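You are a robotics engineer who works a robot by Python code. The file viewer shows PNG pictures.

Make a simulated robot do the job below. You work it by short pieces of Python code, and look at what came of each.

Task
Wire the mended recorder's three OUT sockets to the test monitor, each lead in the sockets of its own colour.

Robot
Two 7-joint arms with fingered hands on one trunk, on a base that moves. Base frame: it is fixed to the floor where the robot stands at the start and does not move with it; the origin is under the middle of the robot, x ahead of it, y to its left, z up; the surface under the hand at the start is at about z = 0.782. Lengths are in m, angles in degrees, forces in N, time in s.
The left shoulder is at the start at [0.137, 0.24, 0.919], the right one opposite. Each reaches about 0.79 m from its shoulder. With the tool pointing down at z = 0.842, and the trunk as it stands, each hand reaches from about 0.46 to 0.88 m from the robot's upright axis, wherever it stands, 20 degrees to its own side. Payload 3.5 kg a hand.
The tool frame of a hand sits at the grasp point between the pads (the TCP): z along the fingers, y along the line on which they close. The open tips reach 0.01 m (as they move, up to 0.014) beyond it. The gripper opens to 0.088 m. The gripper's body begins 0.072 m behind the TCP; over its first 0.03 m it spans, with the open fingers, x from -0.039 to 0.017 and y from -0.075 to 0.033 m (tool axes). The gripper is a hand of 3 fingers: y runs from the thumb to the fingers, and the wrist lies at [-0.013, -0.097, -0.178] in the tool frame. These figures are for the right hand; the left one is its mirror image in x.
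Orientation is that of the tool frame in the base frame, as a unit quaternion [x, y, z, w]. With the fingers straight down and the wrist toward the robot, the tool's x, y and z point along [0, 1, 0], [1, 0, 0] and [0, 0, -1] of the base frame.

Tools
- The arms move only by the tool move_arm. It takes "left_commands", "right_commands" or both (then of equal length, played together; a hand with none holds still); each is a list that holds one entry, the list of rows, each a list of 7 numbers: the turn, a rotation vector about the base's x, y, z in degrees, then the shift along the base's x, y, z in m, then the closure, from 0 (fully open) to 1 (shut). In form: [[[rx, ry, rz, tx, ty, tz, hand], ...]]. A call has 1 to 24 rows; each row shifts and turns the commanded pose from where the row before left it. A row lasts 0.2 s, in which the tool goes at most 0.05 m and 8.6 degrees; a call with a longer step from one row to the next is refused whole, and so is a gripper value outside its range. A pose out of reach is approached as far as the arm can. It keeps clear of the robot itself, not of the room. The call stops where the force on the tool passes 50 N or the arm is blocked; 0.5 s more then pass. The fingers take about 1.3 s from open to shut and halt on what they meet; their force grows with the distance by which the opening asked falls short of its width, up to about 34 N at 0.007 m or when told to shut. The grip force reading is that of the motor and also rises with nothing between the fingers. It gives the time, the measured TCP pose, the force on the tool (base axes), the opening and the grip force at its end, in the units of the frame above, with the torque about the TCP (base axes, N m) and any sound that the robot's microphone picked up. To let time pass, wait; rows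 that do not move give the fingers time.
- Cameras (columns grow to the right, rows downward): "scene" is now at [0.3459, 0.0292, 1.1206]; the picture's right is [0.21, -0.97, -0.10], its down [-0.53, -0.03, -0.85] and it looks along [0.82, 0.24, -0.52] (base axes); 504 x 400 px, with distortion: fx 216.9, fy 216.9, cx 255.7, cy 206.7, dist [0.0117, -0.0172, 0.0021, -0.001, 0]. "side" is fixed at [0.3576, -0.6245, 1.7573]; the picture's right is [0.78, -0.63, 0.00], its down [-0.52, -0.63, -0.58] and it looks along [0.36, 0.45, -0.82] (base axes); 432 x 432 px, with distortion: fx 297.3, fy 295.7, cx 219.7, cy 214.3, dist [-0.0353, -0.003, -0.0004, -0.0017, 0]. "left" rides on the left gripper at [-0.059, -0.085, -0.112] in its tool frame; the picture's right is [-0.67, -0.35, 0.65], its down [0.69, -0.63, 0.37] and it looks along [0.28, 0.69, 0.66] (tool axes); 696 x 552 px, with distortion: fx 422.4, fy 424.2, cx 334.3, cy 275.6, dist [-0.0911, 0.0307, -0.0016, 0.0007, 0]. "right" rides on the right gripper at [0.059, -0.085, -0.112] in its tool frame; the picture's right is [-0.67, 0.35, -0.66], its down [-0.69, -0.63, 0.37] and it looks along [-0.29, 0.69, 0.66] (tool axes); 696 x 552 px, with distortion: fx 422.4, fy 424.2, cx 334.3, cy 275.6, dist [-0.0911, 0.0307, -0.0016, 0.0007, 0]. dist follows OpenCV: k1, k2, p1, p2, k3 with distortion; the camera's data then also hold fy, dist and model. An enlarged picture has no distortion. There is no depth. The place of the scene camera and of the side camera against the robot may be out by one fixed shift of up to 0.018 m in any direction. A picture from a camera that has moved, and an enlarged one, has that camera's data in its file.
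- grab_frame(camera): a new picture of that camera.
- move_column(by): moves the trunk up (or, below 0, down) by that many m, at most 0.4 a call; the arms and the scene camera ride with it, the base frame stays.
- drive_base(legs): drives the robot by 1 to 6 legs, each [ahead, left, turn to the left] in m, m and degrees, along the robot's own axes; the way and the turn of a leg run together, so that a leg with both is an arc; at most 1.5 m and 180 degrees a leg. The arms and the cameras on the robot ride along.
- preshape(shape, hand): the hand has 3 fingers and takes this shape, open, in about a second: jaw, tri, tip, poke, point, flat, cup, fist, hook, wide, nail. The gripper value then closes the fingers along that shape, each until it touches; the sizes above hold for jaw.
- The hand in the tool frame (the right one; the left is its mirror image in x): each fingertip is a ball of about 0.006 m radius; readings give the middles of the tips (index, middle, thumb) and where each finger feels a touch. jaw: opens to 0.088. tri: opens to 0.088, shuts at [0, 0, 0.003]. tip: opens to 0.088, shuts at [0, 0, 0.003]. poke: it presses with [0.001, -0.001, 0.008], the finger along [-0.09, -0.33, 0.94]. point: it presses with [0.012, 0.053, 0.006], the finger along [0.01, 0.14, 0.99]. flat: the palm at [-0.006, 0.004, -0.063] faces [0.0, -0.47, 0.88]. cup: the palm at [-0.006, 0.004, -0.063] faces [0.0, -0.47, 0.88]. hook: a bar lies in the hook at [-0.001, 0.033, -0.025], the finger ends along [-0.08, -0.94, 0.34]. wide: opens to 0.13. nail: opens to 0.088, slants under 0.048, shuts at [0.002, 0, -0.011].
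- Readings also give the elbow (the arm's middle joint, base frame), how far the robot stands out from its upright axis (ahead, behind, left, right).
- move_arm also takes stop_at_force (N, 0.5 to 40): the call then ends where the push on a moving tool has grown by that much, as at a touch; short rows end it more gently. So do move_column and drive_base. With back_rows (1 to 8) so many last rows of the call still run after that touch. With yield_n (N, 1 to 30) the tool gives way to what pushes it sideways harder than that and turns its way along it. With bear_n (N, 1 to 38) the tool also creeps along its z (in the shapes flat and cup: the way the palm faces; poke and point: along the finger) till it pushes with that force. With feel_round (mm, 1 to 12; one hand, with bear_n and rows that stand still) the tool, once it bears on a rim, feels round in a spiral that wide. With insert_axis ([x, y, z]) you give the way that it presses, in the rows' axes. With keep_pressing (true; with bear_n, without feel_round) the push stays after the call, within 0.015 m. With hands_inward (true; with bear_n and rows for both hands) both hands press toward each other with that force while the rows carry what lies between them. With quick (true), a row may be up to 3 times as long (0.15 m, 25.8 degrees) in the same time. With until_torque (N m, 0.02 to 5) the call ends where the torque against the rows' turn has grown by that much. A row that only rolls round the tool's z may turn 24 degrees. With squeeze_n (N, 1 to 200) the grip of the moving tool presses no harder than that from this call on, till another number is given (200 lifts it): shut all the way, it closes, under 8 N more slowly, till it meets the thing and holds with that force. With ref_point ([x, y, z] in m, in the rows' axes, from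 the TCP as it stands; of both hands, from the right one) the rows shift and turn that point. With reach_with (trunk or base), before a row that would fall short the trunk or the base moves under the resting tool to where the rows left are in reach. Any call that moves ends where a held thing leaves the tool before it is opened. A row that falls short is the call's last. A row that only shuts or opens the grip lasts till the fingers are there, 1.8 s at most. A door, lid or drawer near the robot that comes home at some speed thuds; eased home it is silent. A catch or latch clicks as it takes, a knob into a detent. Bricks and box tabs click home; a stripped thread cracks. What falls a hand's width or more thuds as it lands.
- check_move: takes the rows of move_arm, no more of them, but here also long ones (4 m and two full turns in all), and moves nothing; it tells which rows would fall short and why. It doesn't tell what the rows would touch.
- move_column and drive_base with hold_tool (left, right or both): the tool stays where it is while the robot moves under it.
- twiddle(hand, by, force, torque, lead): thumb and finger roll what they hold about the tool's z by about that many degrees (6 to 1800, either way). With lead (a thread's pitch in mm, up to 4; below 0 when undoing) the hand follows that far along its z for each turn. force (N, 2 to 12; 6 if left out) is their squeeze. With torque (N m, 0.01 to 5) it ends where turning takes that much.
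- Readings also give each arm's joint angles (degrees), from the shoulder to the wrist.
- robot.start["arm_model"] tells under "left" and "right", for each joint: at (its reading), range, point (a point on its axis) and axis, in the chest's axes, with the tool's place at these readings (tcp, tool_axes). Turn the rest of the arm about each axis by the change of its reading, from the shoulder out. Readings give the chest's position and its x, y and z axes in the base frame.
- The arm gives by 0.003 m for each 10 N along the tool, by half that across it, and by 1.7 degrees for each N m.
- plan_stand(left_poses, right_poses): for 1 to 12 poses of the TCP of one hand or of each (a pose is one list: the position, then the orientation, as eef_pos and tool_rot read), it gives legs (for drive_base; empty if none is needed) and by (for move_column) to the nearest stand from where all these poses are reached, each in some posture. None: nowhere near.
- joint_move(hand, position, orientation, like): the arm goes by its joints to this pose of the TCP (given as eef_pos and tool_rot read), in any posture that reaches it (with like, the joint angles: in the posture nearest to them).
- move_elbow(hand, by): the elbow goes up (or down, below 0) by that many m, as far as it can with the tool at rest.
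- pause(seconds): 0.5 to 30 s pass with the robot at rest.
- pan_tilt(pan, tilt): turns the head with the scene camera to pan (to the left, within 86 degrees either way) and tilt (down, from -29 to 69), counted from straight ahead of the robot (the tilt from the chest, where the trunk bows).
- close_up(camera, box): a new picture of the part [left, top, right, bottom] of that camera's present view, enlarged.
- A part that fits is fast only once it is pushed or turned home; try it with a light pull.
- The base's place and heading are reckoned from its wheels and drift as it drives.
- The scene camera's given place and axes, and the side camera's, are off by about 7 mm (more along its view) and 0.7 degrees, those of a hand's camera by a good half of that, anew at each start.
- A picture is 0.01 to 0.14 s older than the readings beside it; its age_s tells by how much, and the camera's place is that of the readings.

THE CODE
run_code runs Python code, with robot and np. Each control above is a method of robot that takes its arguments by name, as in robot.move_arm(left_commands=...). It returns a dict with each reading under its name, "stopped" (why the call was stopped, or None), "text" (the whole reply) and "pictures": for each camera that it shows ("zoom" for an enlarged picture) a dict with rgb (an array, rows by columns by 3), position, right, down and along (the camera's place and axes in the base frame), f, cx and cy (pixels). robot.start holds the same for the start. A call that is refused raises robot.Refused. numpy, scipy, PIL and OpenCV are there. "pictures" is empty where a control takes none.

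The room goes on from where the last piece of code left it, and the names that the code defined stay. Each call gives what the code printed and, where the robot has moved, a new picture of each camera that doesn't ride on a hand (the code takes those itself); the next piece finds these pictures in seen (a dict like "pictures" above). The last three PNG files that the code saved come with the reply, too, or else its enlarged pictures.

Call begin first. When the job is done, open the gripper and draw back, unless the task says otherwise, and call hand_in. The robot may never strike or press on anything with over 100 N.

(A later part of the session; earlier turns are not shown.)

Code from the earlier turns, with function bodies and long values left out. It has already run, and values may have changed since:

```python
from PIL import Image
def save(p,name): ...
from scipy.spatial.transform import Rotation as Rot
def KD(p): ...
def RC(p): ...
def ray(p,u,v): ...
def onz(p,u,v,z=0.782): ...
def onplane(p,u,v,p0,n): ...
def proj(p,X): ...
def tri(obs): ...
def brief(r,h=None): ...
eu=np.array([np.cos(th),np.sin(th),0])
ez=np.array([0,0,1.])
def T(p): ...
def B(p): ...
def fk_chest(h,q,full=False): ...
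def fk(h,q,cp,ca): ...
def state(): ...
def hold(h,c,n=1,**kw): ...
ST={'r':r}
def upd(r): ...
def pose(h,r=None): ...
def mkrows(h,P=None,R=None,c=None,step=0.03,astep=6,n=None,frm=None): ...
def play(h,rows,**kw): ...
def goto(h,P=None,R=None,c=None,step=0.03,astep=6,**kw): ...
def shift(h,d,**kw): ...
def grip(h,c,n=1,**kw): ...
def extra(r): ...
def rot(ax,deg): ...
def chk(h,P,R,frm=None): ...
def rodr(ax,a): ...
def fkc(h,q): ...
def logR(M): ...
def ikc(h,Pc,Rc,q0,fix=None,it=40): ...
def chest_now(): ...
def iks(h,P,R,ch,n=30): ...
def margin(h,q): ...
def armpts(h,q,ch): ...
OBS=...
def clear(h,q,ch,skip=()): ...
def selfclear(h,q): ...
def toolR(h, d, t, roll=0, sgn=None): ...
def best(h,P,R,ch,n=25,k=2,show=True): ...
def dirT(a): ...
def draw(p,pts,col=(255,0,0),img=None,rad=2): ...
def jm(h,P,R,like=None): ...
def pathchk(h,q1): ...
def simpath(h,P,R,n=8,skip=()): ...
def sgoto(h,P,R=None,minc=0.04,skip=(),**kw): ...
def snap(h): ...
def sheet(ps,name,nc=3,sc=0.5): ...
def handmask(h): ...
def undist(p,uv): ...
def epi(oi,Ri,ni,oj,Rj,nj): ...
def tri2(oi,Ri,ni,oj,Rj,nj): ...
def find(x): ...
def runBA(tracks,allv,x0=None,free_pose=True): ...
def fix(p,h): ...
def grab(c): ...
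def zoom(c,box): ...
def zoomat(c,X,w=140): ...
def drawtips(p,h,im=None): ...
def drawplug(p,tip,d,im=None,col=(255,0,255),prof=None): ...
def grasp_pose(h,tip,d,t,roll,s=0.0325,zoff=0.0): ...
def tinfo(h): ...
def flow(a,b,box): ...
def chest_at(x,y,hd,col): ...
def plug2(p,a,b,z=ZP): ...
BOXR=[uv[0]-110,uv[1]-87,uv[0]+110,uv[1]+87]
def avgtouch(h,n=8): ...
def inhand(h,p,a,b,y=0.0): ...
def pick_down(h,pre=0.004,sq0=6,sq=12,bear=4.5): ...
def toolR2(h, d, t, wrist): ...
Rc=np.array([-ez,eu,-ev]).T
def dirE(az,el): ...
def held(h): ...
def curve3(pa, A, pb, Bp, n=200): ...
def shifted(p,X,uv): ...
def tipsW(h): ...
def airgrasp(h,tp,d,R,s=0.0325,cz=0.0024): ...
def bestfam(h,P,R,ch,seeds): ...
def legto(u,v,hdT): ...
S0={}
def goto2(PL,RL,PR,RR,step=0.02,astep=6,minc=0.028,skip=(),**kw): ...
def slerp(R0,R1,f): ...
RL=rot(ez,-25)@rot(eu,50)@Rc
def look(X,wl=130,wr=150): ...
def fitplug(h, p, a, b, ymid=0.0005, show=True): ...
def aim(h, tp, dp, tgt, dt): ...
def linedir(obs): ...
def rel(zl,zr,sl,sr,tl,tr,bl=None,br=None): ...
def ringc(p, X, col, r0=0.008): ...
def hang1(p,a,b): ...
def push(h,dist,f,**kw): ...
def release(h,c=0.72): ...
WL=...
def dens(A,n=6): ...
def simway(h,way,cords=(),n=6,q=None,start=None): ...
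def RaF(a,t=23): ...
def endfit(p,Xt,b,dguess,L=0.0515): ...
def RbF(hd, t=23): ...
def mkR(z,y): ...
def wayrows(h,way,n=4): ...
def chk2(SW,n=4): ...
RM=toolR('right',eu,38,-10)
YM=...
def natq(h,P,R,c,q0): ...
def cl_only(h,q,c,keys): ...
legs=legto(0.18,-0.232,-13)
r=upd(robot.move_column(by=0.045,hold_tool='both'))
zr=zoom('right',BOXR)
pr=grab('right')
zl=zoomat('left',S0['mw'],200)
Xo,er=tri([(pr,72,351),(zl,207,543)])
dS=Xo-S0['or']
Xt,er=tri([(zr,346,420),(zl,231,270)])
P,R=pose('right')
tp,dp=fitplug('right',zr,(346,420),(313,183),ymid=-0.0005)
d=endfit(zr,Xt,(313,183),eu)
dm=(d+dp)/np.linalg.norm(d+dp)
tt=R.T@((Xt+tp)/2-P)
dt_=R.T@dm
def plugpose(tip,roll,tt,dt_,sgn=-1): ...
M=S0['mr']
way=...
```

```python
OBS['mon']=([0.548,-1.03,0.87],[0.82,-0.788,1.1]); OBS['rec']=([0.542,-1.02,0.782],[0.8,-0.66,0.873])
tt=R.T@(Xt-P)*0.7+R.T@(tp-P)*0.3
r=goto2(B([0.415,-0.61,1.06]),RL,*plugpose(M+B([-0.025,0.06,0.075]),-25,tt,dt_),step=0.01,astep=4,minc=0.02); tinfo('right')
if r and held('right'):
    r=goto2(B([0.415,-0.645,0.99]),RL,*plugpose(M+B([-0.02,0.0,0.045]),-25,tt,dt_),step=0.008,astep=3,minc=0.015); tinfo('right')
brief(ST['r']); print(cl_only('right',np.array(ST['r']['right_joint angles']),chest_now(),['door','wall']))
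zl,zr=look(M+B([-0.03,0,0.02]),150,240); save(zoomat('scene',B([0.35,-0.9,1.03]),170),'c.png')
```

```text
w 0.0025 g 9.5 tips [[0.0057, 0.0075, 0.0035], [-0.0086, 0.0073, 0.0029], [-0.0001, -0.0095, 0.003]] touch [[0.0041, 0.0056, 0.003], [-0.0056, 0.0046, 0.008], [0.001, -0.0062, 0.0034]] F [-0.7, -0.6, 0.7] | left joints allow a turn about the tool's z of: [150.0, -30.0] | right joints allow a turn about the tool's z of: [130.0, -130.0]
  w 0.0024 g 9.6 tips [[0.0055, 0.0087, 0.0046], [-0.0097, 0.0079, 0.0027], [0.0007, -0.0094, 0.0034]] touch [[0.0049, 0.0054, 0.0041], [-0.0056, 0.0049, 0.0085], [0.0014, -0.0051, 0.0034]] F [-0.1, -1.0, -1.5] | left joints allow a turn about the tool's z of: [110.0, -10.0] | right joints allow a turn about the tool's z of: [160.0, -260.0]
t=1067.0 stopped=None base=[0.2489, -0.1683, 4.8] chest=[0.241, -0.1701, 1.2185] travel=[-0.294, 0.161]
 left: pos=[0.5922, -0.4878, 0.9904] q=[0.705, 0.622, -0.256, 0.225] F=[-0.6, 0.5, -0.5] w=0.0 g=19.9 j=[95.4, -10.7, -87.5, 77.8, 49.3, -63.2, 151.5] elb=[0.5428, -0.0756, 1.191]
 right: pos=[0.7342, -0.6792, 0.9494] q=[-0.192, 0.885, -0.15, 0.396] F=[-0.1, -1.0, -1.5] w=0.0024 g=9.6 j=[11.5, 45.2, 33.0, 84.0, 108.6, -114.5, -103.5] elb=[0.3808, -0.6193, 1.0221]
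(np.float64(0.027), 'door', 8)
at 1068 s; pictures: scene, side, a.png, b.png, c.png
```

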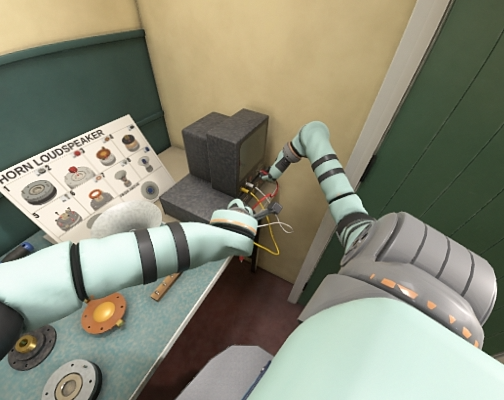

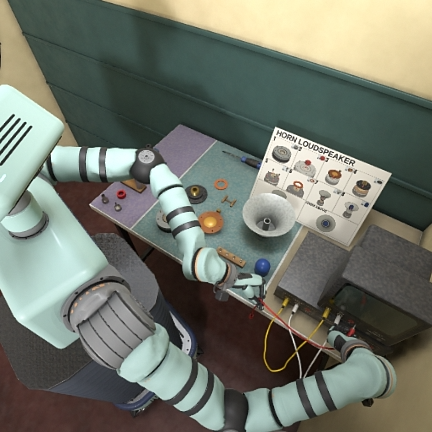

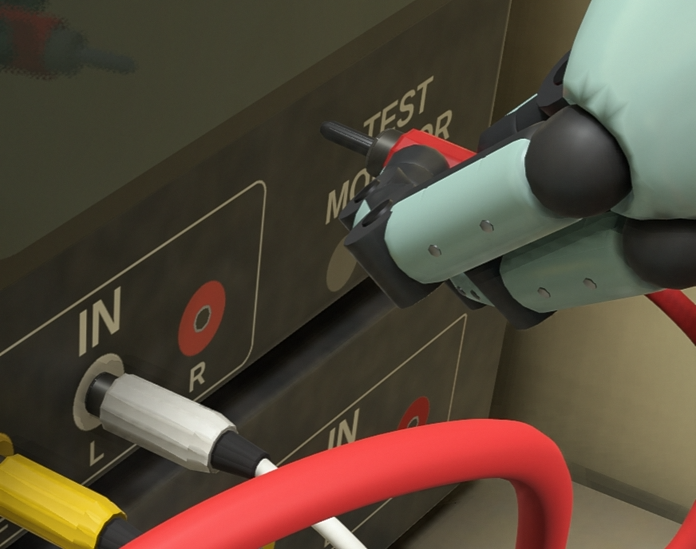

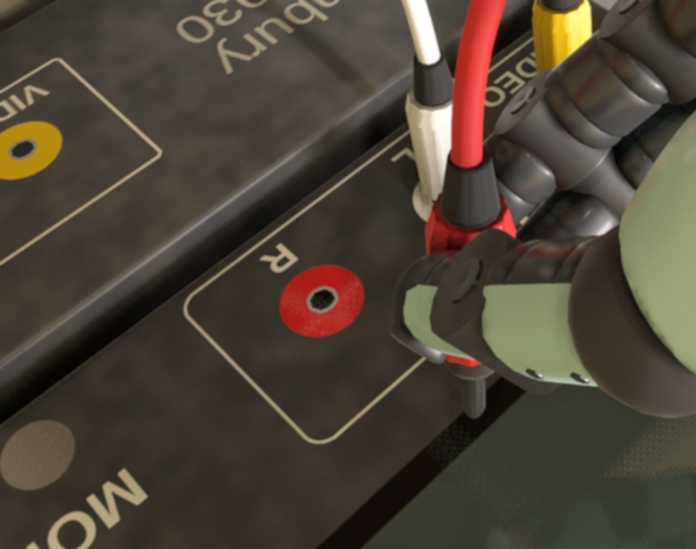

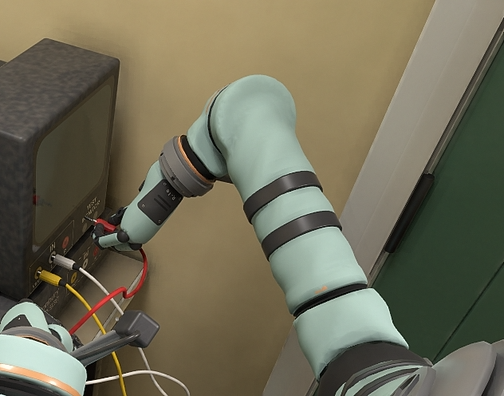

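```python
Xs,Xt,d=rel(zl,zr,(202,318),(322,300),(323,127),(473,413),(378,149),(467,161))
d2=endfit(zr,Xt,(467,161),eu); print(T(d2))
P,R=pose('right'); dm=(d+d2)/np.linalg.norm(d+d2); tt=R.T@(Xt-P); dt_=R.T@dm; print(tt,dt_,tt-dt_*0.033)
S0['mr']=Xs.copy(); M=Xs.copy()
way=[plugpose(M+B([-0.016,-0.003,0.018]),-18,tt,dt_),plugpose(M+B([-0.012,0,0]),-13,tt,dt_),plugpose(M+B([0.014,0,0]),-11,tt,dt_)]
simway('right',way)
for Pw,Rw in way[:2]:
    r=sgoto('right',Pw,Rw,step=0.004,astep=2,minc=0.012,skip=('mon','rec'),stop_at_force=3)
    if r is None or r['stopped']: break
tinfo('right'); print(cl_only('right',np.array(ST['r']['right_joint angles']),chest_now(),['door','wall']))
upd(robot.pause(seconds=0.5))
zl,zr=look(M+B([-0.02,0.005,0]),110,200); save(zoomat('scene',B([0.35,-0.9,1.03]),170),'c.png')
```

```text
socket [ 0.5508 -0.8737  0.9015] [0.0004, 0.0004] tip [ 0.5295 -0.8773  0.9489] [0.0001, 0.0001] tip->socket mm [ 21.33   3.62 -47.4 ]
  dir [ 0.9958 -0.0918  0.0033]
[ 0.989 -0.138  0.053]
[-0.0257 -0.0032  0.0286] [-0.7077 -0.0576  0.7041] [-0.0023 -0.0013  0.0054]
   [ 0.496 -0.875  0.921] (np.float64(0.025), 'door', 8) margin 44 [  18.   47.   30.   67.  116. -120. -111.] cords []
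   [ 0.5   -0.872  0.903] (np.float64(0.024), 'door', 7) margin 43 [  20.   47.   30.   60.  117. -121. -113.] cords []
   [ 0.526 -0.872  0.903] (np.float64(0.026), 'door', 7) margin 43 [  27.   47.   28.   52.  115. -121. -115.] cords []
  w 0.0041 g 9.6 tips [[0.0055, 0.0087, 0.0046], [-0.0092, 0.0079, 0.003], [-0.0018, -0.0092, 0.0018]] touch [[0.0036, 0.005, 0.0029], [-0.0072, 0.0039, 0.0055], [0.0003, -0.0041, 0.0027]] F [0.2, 0.3, 0.5] | right joints allow a turn about the tool's z of: [190.0, -360.0]
(np.float64(0.021), 'door', 7)
at 1074 s; pictures: scene, side, a.png, b.png, c.png
```

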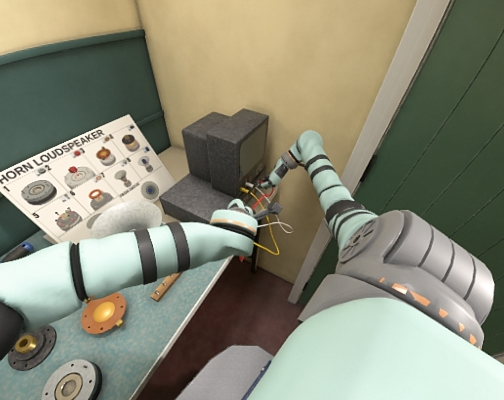

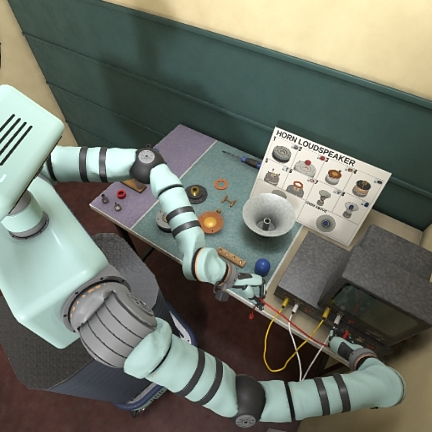

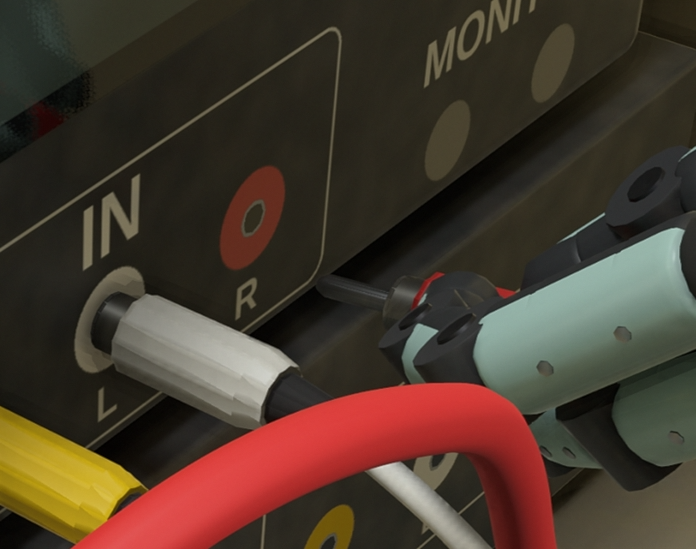

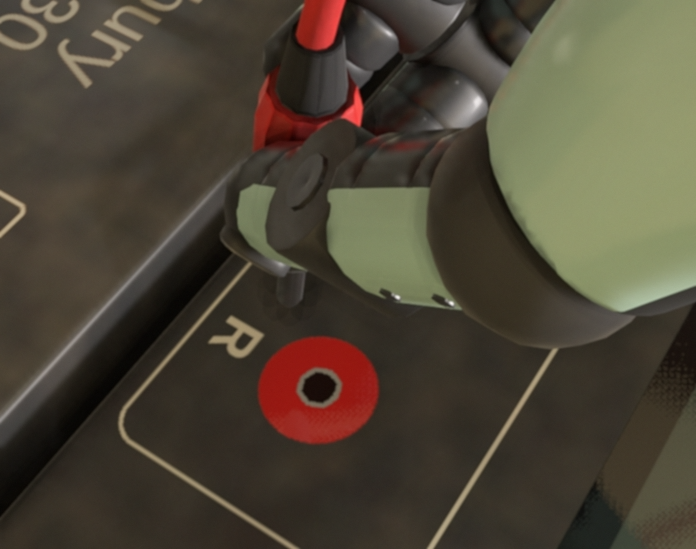

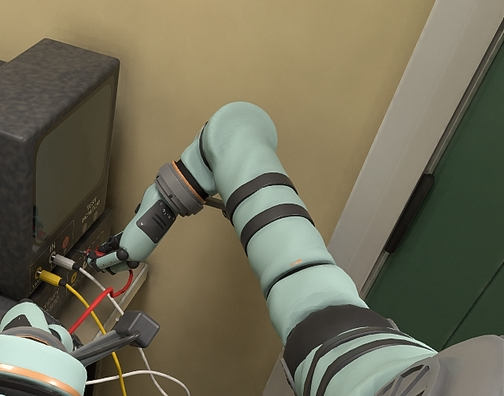

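```python
Xs,Xt,d=rel(zl,zr,(253,217),(319,387),(318,286),(290,302),(388,300),(317,42))
d2=endfit(zr,Xt,(317,42),eu); print(T(d2))
P,R=pose('right')
for x in (d,d2): print(R.T@(Xt-P),R.T@x,R.T@(Xt-x*0.033-P))
sheet([drawplug(zl,Xt,d),drawplug(zr,Xt,d),drawplug(zl,Xt,d2),drawplug(zr,Xt,d2)],'a.png',2,1.0); avgtouch('right',2)
```

```text
socket [ 0.551  -0.8742  0.9009] [0.0007, 0.0007] tip [ 0.5377 -0.8728  0.8954] [0.0003, 0.0003] tip->socket mm [13.31 -1.39  5.54]
  dir [ 0.9846  0.0889 -0.1509]
[ 0.9928  0.0331 -0.1151]
[-0.0225 -0.0021  0.0309] [-0.6135  0.0648  0.7871] [-0.0022 -0.0042  0.005 ]
[-0.0225 -0.0021  0.0309] [-0.6326  0.0021  0.7745] [-0.0016 -0.0021  0.0054]
  touch [[0.0043, 0.0065, 0.0034], [-0.006, 0.004, 0.0055], [0.0005, -0.0049, 0.0035]] tips [[0.0043, 0.0087, 0.0037], [-0.0094, 0.0064, 0.003], [0.0005, -0.0093, 0.0019]] F [ 0.16 -0.16 -0.14] g 10.3
at 1077 s; pictures: scene, side, a.png
```

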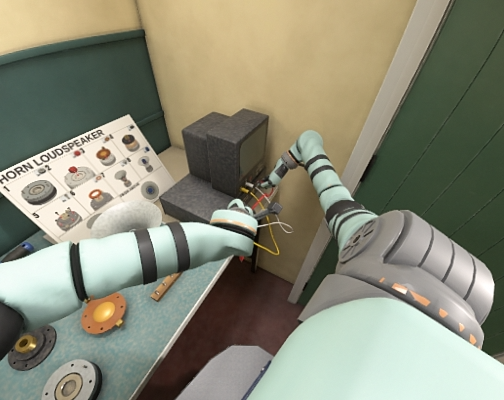

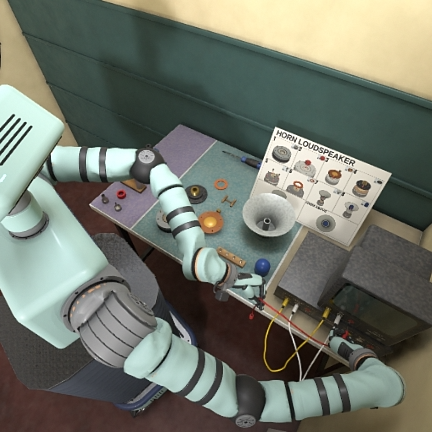

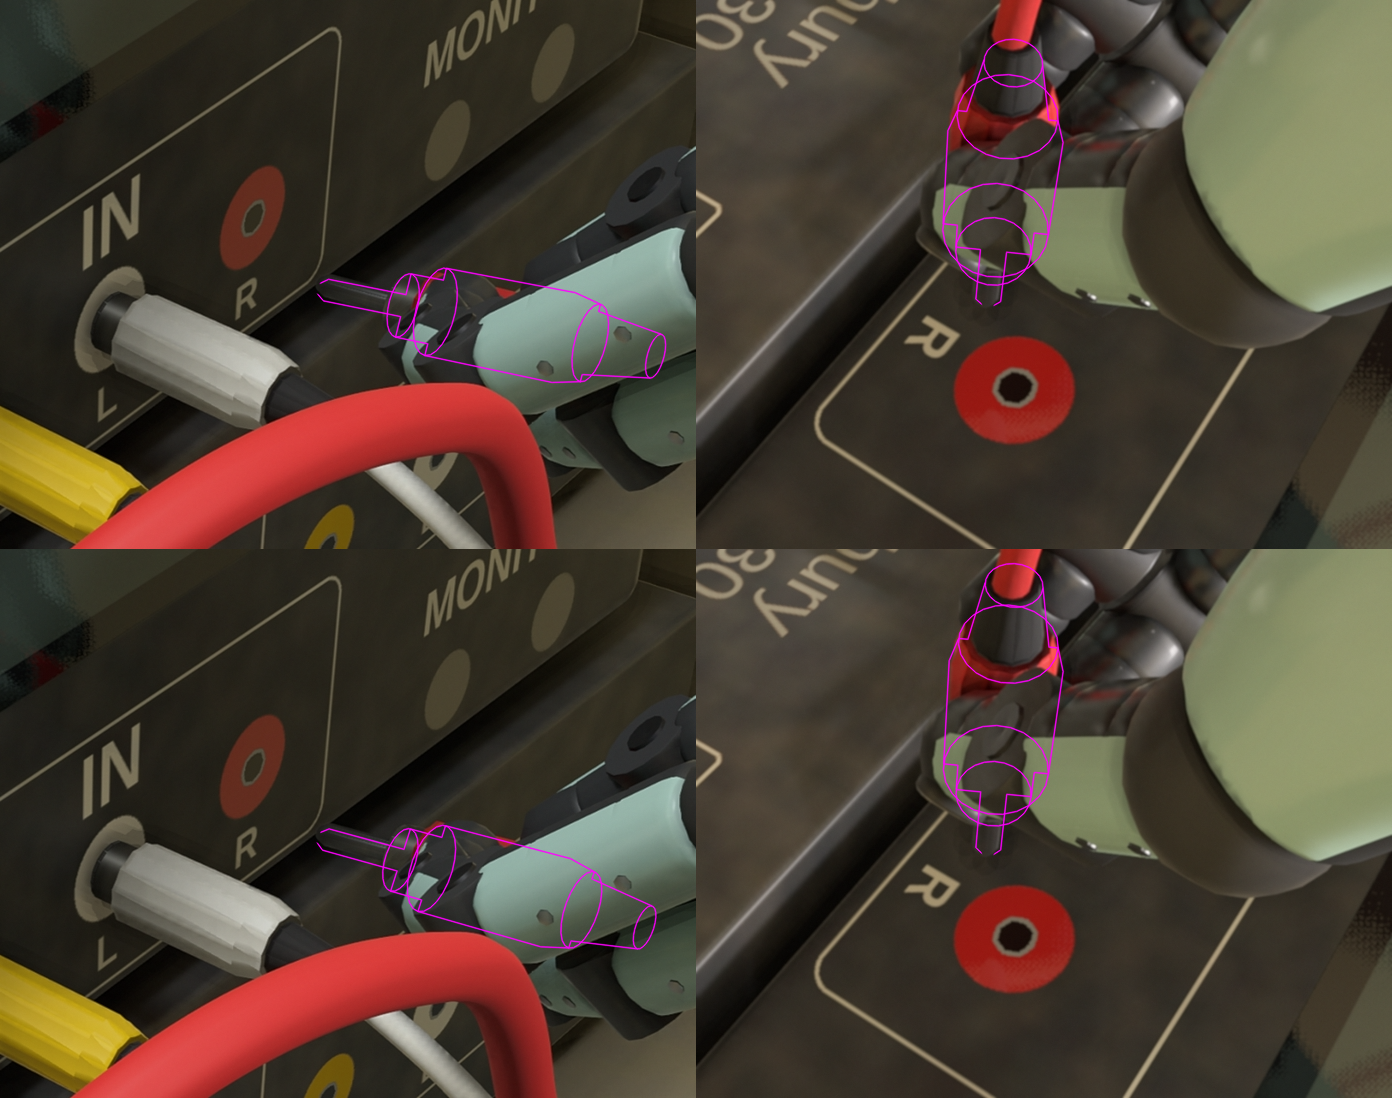

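```python
dm=(d+d2)/np.linalg.norm(d+d2); M=Xs.copy()
Pn,Rn=aim('right',Xt,dm,M-eu*0.005,B([0.9988,0.02,-0.045]))
simway('right',[(Pn,Rn)])
r=sgoto('right',Pn,Rn,step=0.003,astep=1.5,minc=0.01,skip=('mon','rec'),stop_at_force=3); tinfo('right')
print(cl_only('right',np.array(ST['r']['right_joint angles']),chest_now(),['door','wall']))
upd(robot.pause(seconds=0.5))
zl,zr=look(M+B([-0.018,0.003,0]),92,190)
```

```text
[ 0.508 -0.871  0.904] (np.float64(0.023), 'door', 8) margin 44 [  19.   44.   33.   62.  115. -116. -117.] cords []
  w 0.0024 g 9.9 tips [[0.0047, 0.0084, 0.0041], [-0.0094, 0.0066, 0.0032], [0.0002, -0.0084, 0.0029]] touch [[0.0058, 0.0061, 0.0043], [-0.0057, 0.0036, 0.0085], [0.0011, -0.0052, 0.0032]] F [0.2, 0.1, -0.2] | right joints allow a turn about the tool's z of: [190.0, -360.0]
(np.float64(0.02), 'door', 8)
at 1080 s; pictures: scene, side, a.png, b.png
```

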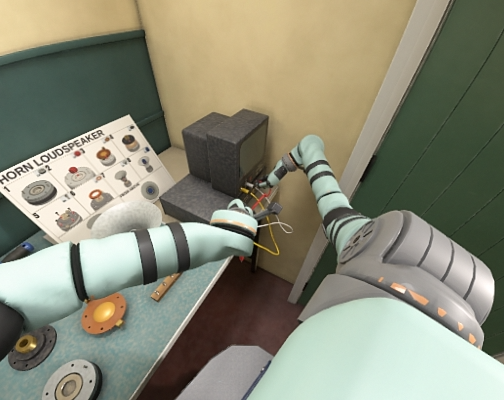

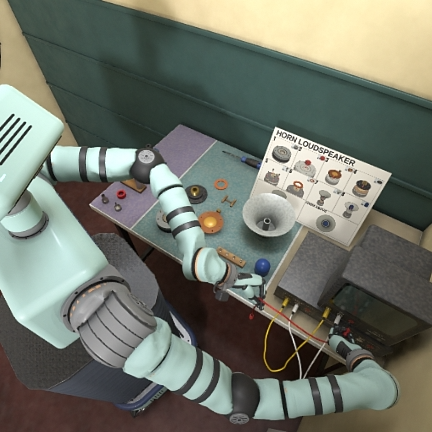

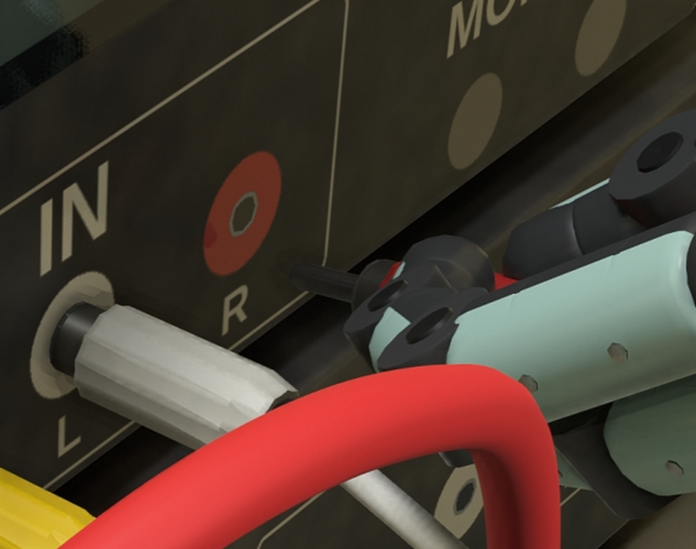

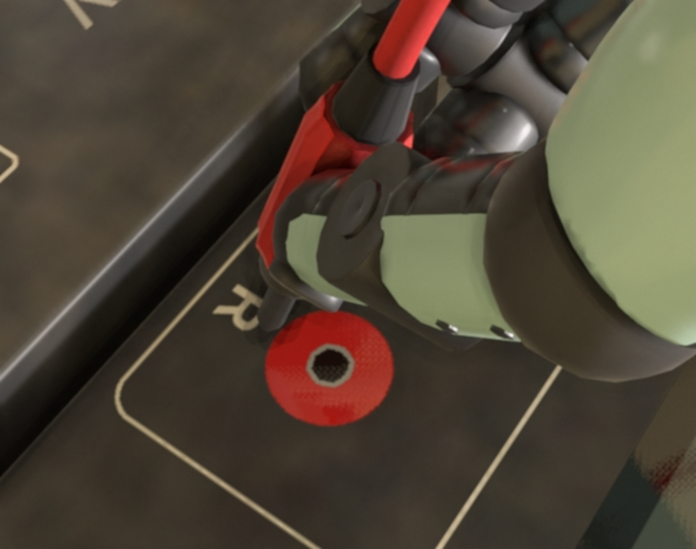

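```python
r=sgoto('left',B([0.41,-0.655,0.92]),RL,step=0.006,stop_at_force=2.5); tinfo('right')
upd(robot.pause(seconds=0.5))
zl,zr=look(M+B([-0.018,0.003,0]),92,190); save(grab('left'),'c.png'); print(T(pose('left')[0]))
```

```text
NOT MOVED ((np.float64(0.109), 'rec', 13), 6, array([ 88., -17., -95.,  66.,  40., -55., 152.])) left hand would fall short: row 9, 10, 11, 12 (row 9: the arm would meet the robot's body; short by 0.005 m and 0.0 degrees; no clear posture reaches the last pose from here; it does with the base -0.071 m ahead and -0.071 to the left; it does with the tool turned by [1.0, 11.0, -10.0] degrees about the base axes; with reach_with the robot looks for a place from which the rows are in reach)
  w 0.0024 g 9.5 tips [[0.0047, 0.0084, 0.0041], [-0.0094, 0.0066, 0.0032], [0.0002, -0.0084, 0.0029]] touch [[0.0046, 0.0062, 0.004], [-0.0044, 0.0034, 0.0087], [0.0008, -0.0046, 0.0028]] F [0.0, -0.15, 0.15] | 
[ 0.4145 -0.6453  0.9906]
at 1081 s; pictures: scene, side, a.png, b.png, c.png
```

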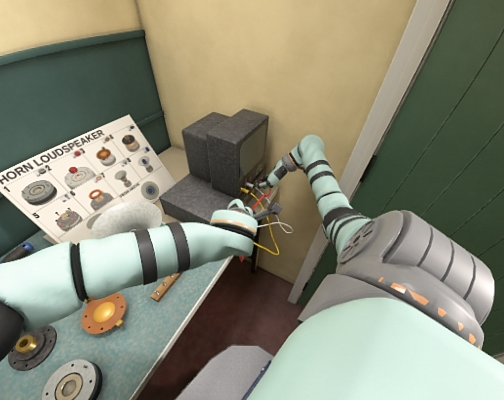

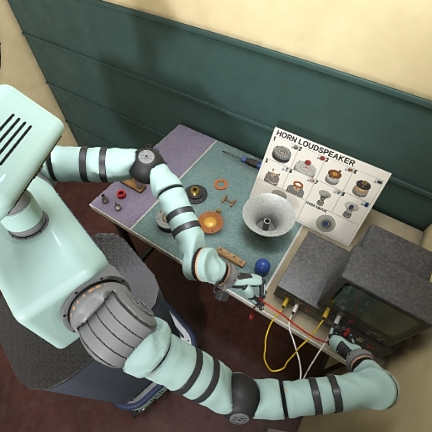

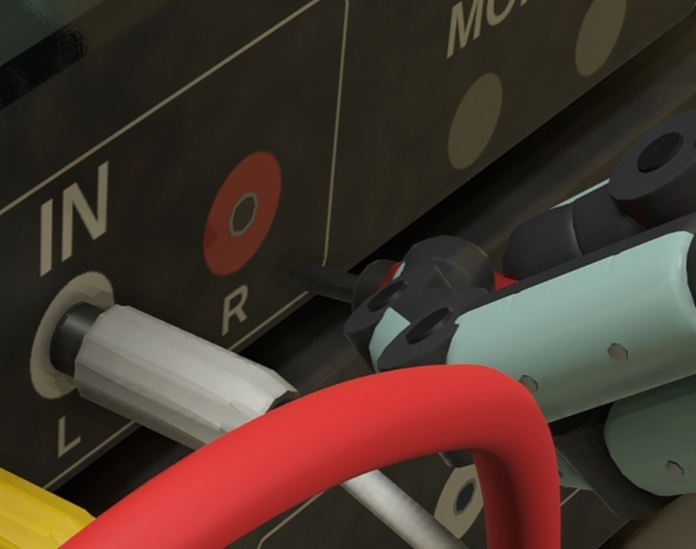

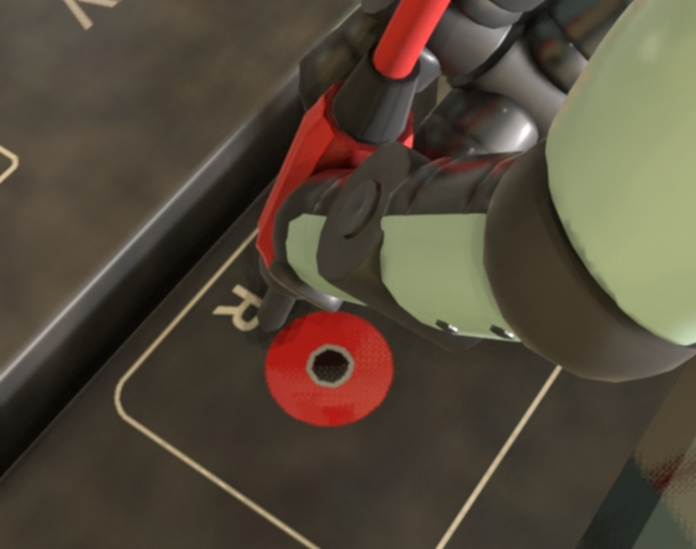

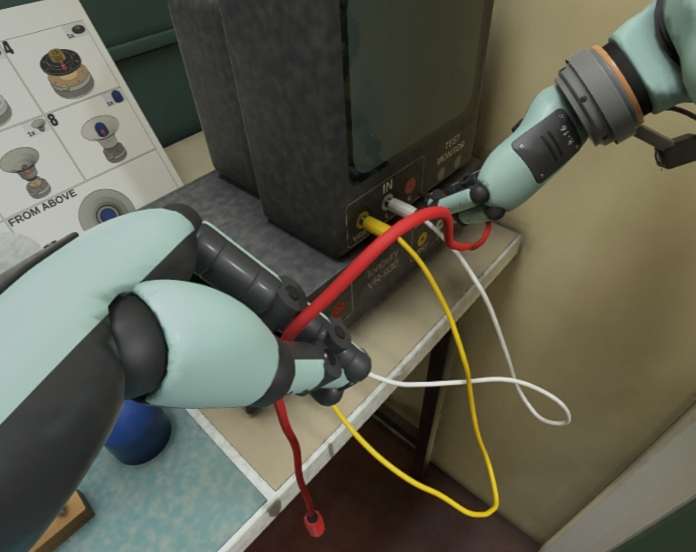

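```python
Xs,Xt,d=rel(zl,zr,(243,214),(330,365),(288,272),(269,325),(357,289),(397,66))
d2=endfit(zr,Xt,(397,66),eu); print(T(d2))
P,R=pose('right')
for x in (d,d2): print(R.T@(Xt-P),R.T@x,R.T@(Xt-x*0.033-P))
for az,tl,Pq in [(-40,50,[0.42,-0.66,0.93]),(-45,40,[0.42,-0.67,0.93]),(-35,35,[0.42,-0.68,0.93]),(-55,45,[0.42,-0.67,0.92]),(-25,35,[0.42,-0.67,0.93])]:
    Rr=rot(ez,az)@rot(eu,tl)@Rc
    print(az,tl,simpath('left',B(Pq),Rr),chk('left',B(Pq),Rr).split('\n')[0][:90])
```

```text
socket [ 0.551  -0.8739  0.9009] [0.0006, 0.0006] tip [ 0.5454 -0.8765  0.8934] [0.0006, 0.0006] tip->socket mm [5.6  2.61 7.51]
  dir [ 0.9683 -0.1044 -0.227 ]
[ 0.9691 -0.1254 -0.2122]
[-0.0166 -0.0015  0.0357] [-0.4474 -0.0476  0.8931] [-0.0018  0.0001  0.0063]
[-0.0166 -0.0015  0.0357] [-0.4553 -0.0715  0.8875] [-0.0016  0.0009  0.0065]
-40 50 ((np.float64(0.104), 'rec', 13), 9, array([ 92., -14., -97.,  63.,  46., -32., 129.])) every row is in reach
-45 40 ((np.float64(0.095), 'rec', 13), 9, array([ 89., -14., -99.,  56.,  37., -14., 129.])) every row is in reach
-35 35 ((np.float64(0.093), 'rec', 13), 8, array([ 80., -15., -92.,  58.,  19., -26., 147.])) every row is in reach
-55 45 ((np.float64(0.091), 'rec', 13), 0, array([ 105.,  -23., -125.,   46.,   62.,   12.,  118.])) left hand would fall short: row 10, 11, 12 (row 10: the arm would meet the robot's body; s
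-25 35 ((np.float64(0.098), 'rec', 13), 8, array([ 79., -15., -92.,  65.,  17., -43., 162.])) every row is in reach
at 1081 s; pictures: scene, side
```

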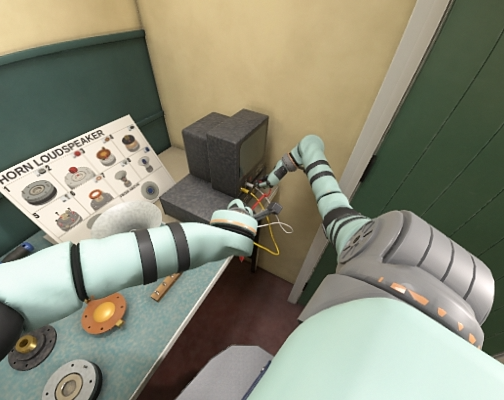

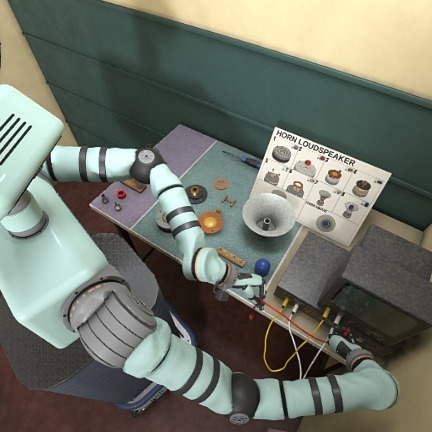

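```python
RL4=rot(ez,-33)@rot(eu,43)@Rc
r=sgoto('left',B([0.412,-0.668,0.93]),RL4,step=0.005,astep=2,stop_at_force=2.5)
dm=(d+d2)/np.linalg.norm(d+d2); M=Xs.copy()
dt=B([0.98,-0.07,-0.18]); dt/=np.linalg.norm(dt)
Pn,Rn=aim('right',Xt,dm,M-dt*0.005,dt)
simway('right',[(Pn,Rn)])
r=sgoto('right',Pn,Rn,step=0.002,astep=1,minc=0.01,skip=('mon','rec')); tinfo('right')
print(cl_only('right',np.array(ST['r']['right_joint angles']),chest_now(),['door','wall']))
upd(robot.pause(seconds=0.5))
zl,zr=look(M+B([-0.018,0.003,0]),92,190); save(grab('left'),'c.png')
```

```text
[ 0.508 -0.871  0.91 ] (np.float64(0.02), 'door', 8) margin 44 [  20.   44.   34.   60.  118. -120. -118.] cords []
  w 0.0024 g 9.9 tips [[0.0047, 0.0084, 0.0041], [-0.0094, 0.0066, 0.0032], [0.0002, -0.0084, 0.0029]] touch [[0.0047, 0.0061, 0.0043], [-0.0052, 0.0041, 0.0091], [0.0011, -0.0045, 0.0029]] F [-0.5, -0.2, -0.3] | right joints allow a turn about the tool's z of: [200.0, -360.0]
(np.float64(0.016), 'door', 8)
at 1086 s; pictures: scene, side, a.png, b.png, c.png
```

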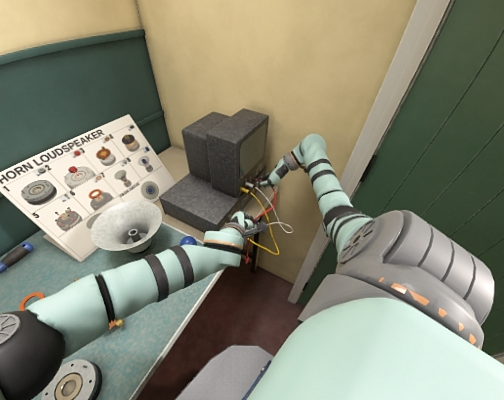

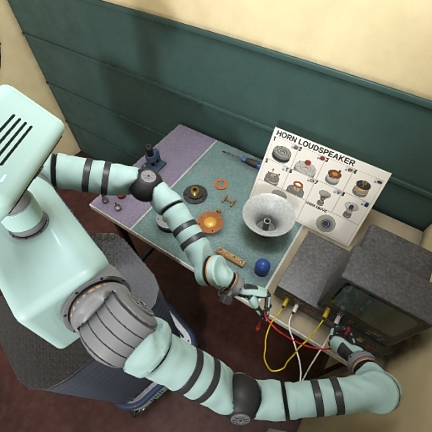

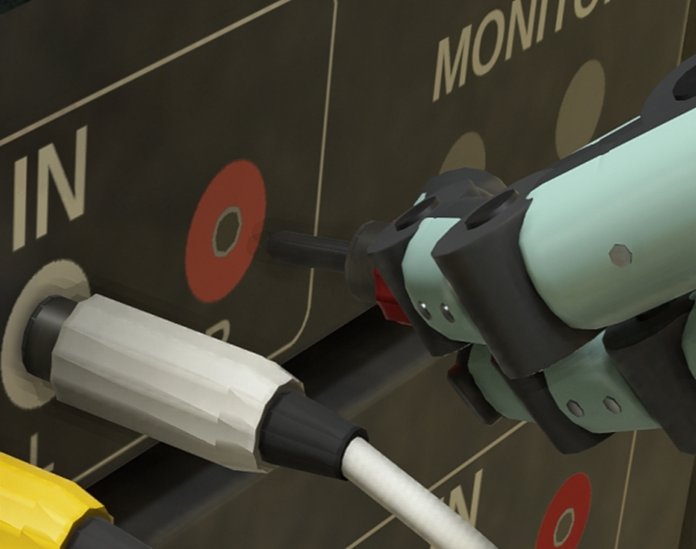

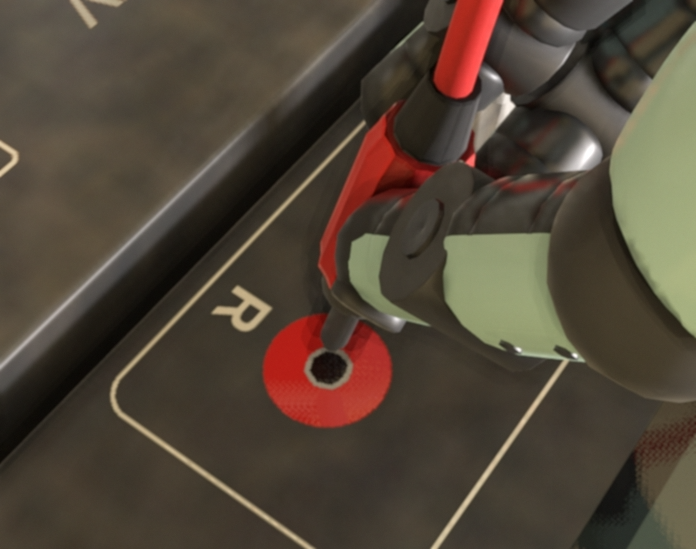

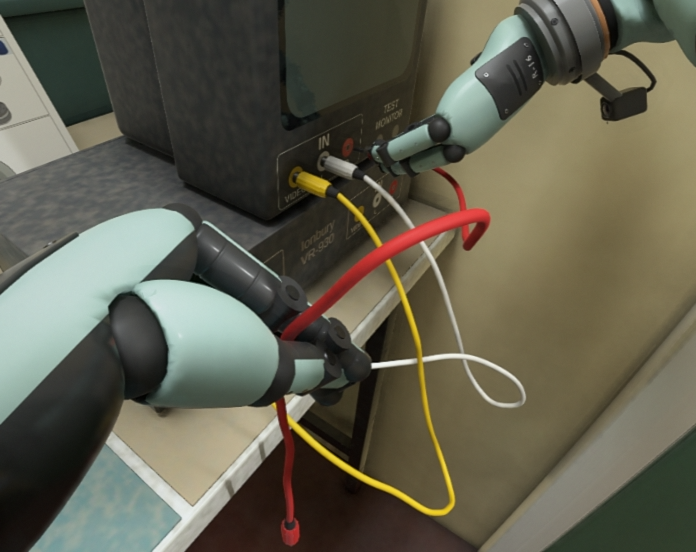

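```python
Xs,Xt,d=rel(zl,zr,(226,231),(328,368),(267,243),(332,345),(349,256),(457,86))
d2=endfit(zr,Xt,(457,86),eu); print(T(d2))
dm=(d+d2)/np.linalg.norm(d+d2)
dl=(Xs-dm*0.002)-Xt; print(T(dl))
r=shift('right',dl,step=0.0015)
P1=pose('right')[0]
r=shift('right',(dm+eu)/2*0.008,step=0.001,stop_at_force=2.5); print(r['stopped'],T(pose('right')[0]-P1)); upd(robot.pause(seconds=0.5)); tinfo('right')
zl,zr=look(M+B([-0.018,0.003,0]),92,190)
```

```text
socket [ 0.5512 -0.8736  0.9002] [0.0, 0.0] tip [ 0.5456 -0.8736  0.9005] [0.0, 0.0] tip->socket mm [ 5.57  0.06 -0.27]
  dir [ 0.9812 -0.0567 -0.1846]
[ 0.9808 -0.0719 -0.1813]
[0.0036 0.0002 0.0001]
STOPPED stopped in row 7 (right hand): the force on the tool changed by as much as was asked; the commanded pose now lies on the row's line, as far along as the tool got
stopped in row 7 (right hand): the force on the tool changed by as much as was asked; the commanded pose now lies on the row's line, as far along as the tool got [ 0.004  -0.0014 -0.0013]
  w 0.0013 g 8.4 tips [[0.007, 0.0098, 0.0047], [-0.0093, 0.005, 0.0027], [-0.0005, -0.0078, 0.0023]] touch [[0.0055, 0.0069, 0.0034], [-0.005, 0.0036, 0.009], [0.0015, -0.0035, 0.0043]] F [0.03, -0.65, 0.15] |
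at 1089 s; pictures: scene, side, a.png, b.png
```

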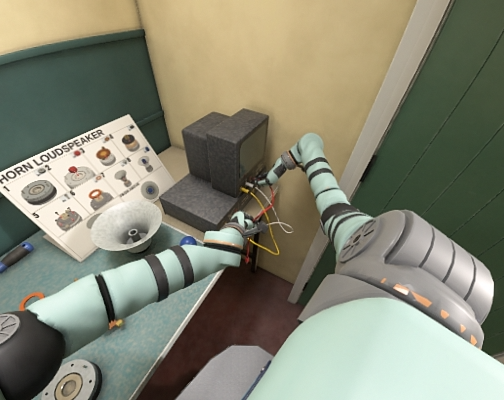

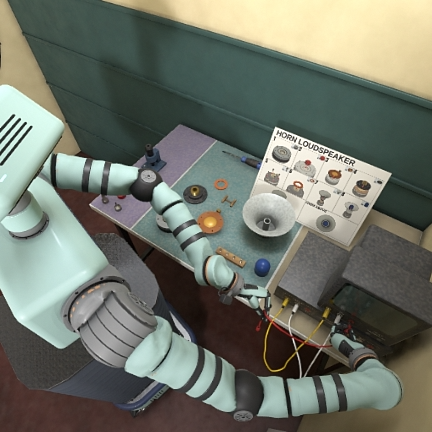

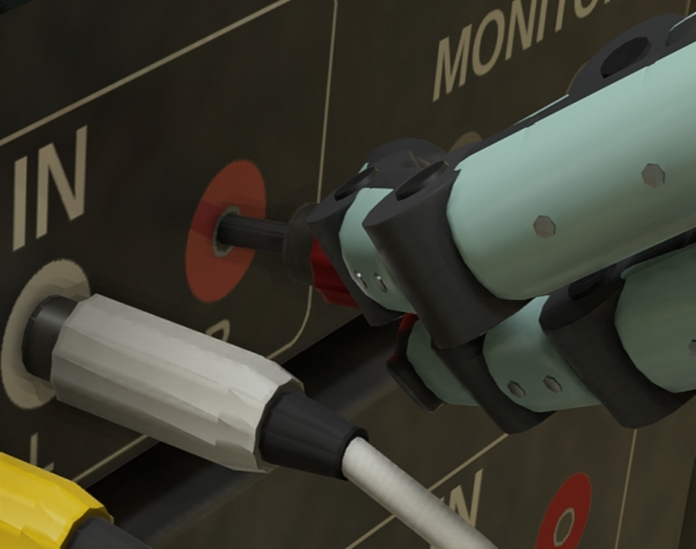

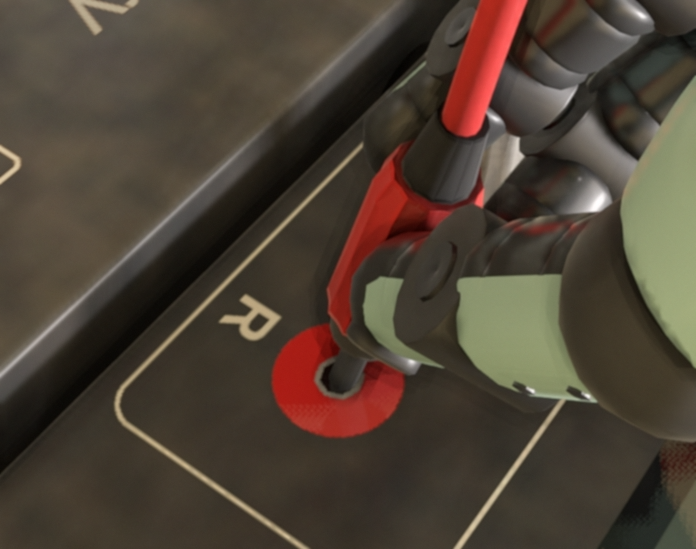

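```python
P1=pose('right')[0]
r=shift('right',B([0.002,-0.0007,-0.0045]),step=0.0006,stop_at_force=3); print(r['stopped'],T(pose('right')[0]-P1)); upd(robot.pause(seconds=0.5)); tinfo('right')
zl,zr=look(M+B([-0.018,0.003,0]),92,190)
Image.fromarray(drawplug(zl,Xs+eu*0.004,eu)).save('c.png')
```

```text
STOPPED stopped in row 8 (right hand): the force on the tool changed by as much as was asked; the commanded pose now lies on the row's line, as far along as the tool got
stopped in row 8 (right hand): the force on the tool changed by as much as was asked; the commanded pose now lies on the row's line, as far along as the tool got [-0.0001  0.0014 -0.0022]
  w 0.0013 g 6.3 tips [[0.0052, 0.0108, 0.0047], [-0.0092, 0.0061, 0.0027], [0.0005, -0.0084, 0.0029]] touch [[0.0048, 0.0064, 0.0043], [-0.0067, 0.0039, 0.0087], [0.0015, -0.0035, 0.0041]] F [-1.07, -0.53, 1.38] |
at 1092 s; pictures: scene, side, a.png, b.png, c.png
```

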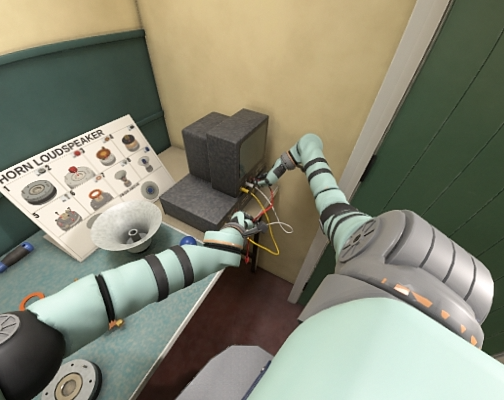

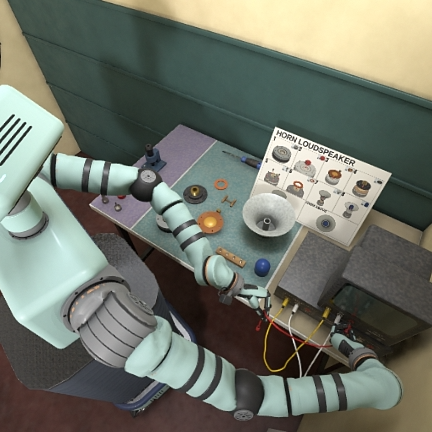

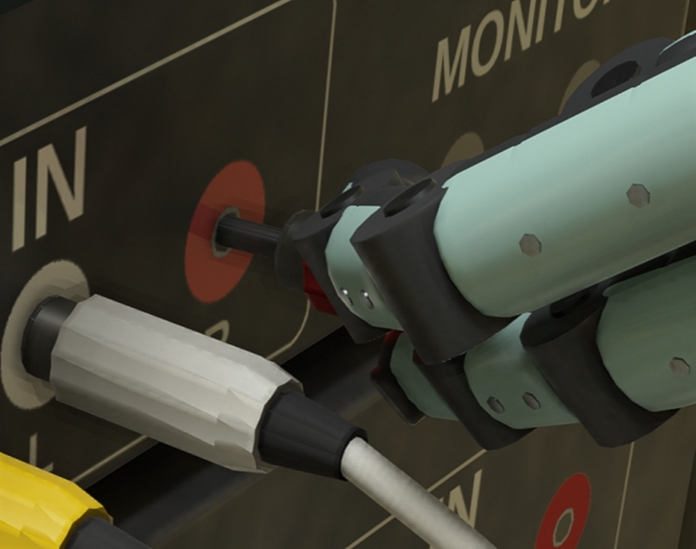

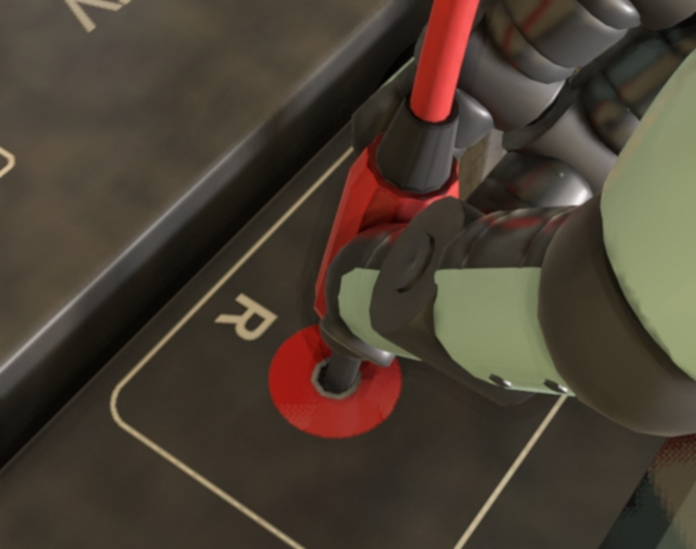

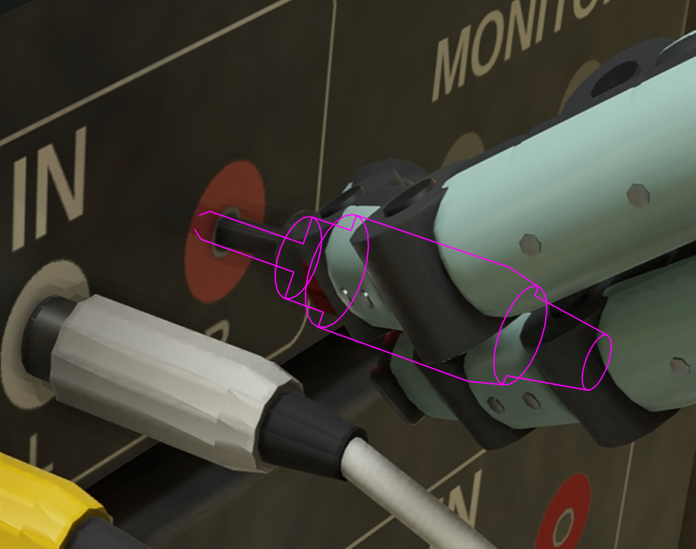

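```python
def slant(zr,spx,epx,depth):
    S=onplane(zr,*spx,M,eu); return endfit(zr,S,epx,eu,L=0.0515-depth)
print(T(slant(zr,(334,377),(433,115),0.0035)))
r=grip('right',1.0,n=3,squeeze_n=11); tinfo('right')
P1=pose('right')[0]
r=shift('right',B([0.004,-0.001,-0.003]),step=0.0006,stop_at_force=4); print(r['stopped'],T(pose('right')[0]-P1)); upd(robot.pause(seconds=0.5)); tinfo('right')
zl,zr=look(M+B([-0.018,0.003,0]),92,190)
Image.fromarray(drawplug(zl,Xs+eu*0.006,eu)).save('c.png')
```

```text
[ 0.9894 -0.0789 -0.1215]
  w 0.0022 g 8.2 tips [[0.0053, 0.0104, 0.0044], [-0.0091, 0.0056, 0.003], [0.0004, -0.0079, 0.0032]] touch [[0.0035, 0.0061, 0.0029], [-0.0056, 0.0037, 0.0087], [0.0009, -0.0037, 0.0027]] F [-1.11, -0.37, 1.26] | right joints allow a turn about the tool's z of: [190.0, -360.0]
STOPPED stopped in row 9 (right hand): the force on the tool changed by as much as was asked; the commanded pose now lies on the row's line, as far along as the tool got
stopped in row 9 (right hand): the force on the tool changed by as much as was asked; the commanded pose now lies on the row's line, as far along as the tool got [ 0.0031 -0.0008 -0.0013]
  w 0.0025 g 11.2 tips [[0.0035, 0.0103, 0.0037], [-0.0108, 0.0055, 0.0033], [-0.0014, -0.0076, 0.0022]] touch [[0.0023, 0.0061, 0.0035], [-0.0073, 0.0044, 0.0089], [0.0, -0.0035, 0.0035]] F [-2.39, -0.17, 1.16] |
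at 1096 s; pictures: scene, side, a.png, b.png, c.png
```

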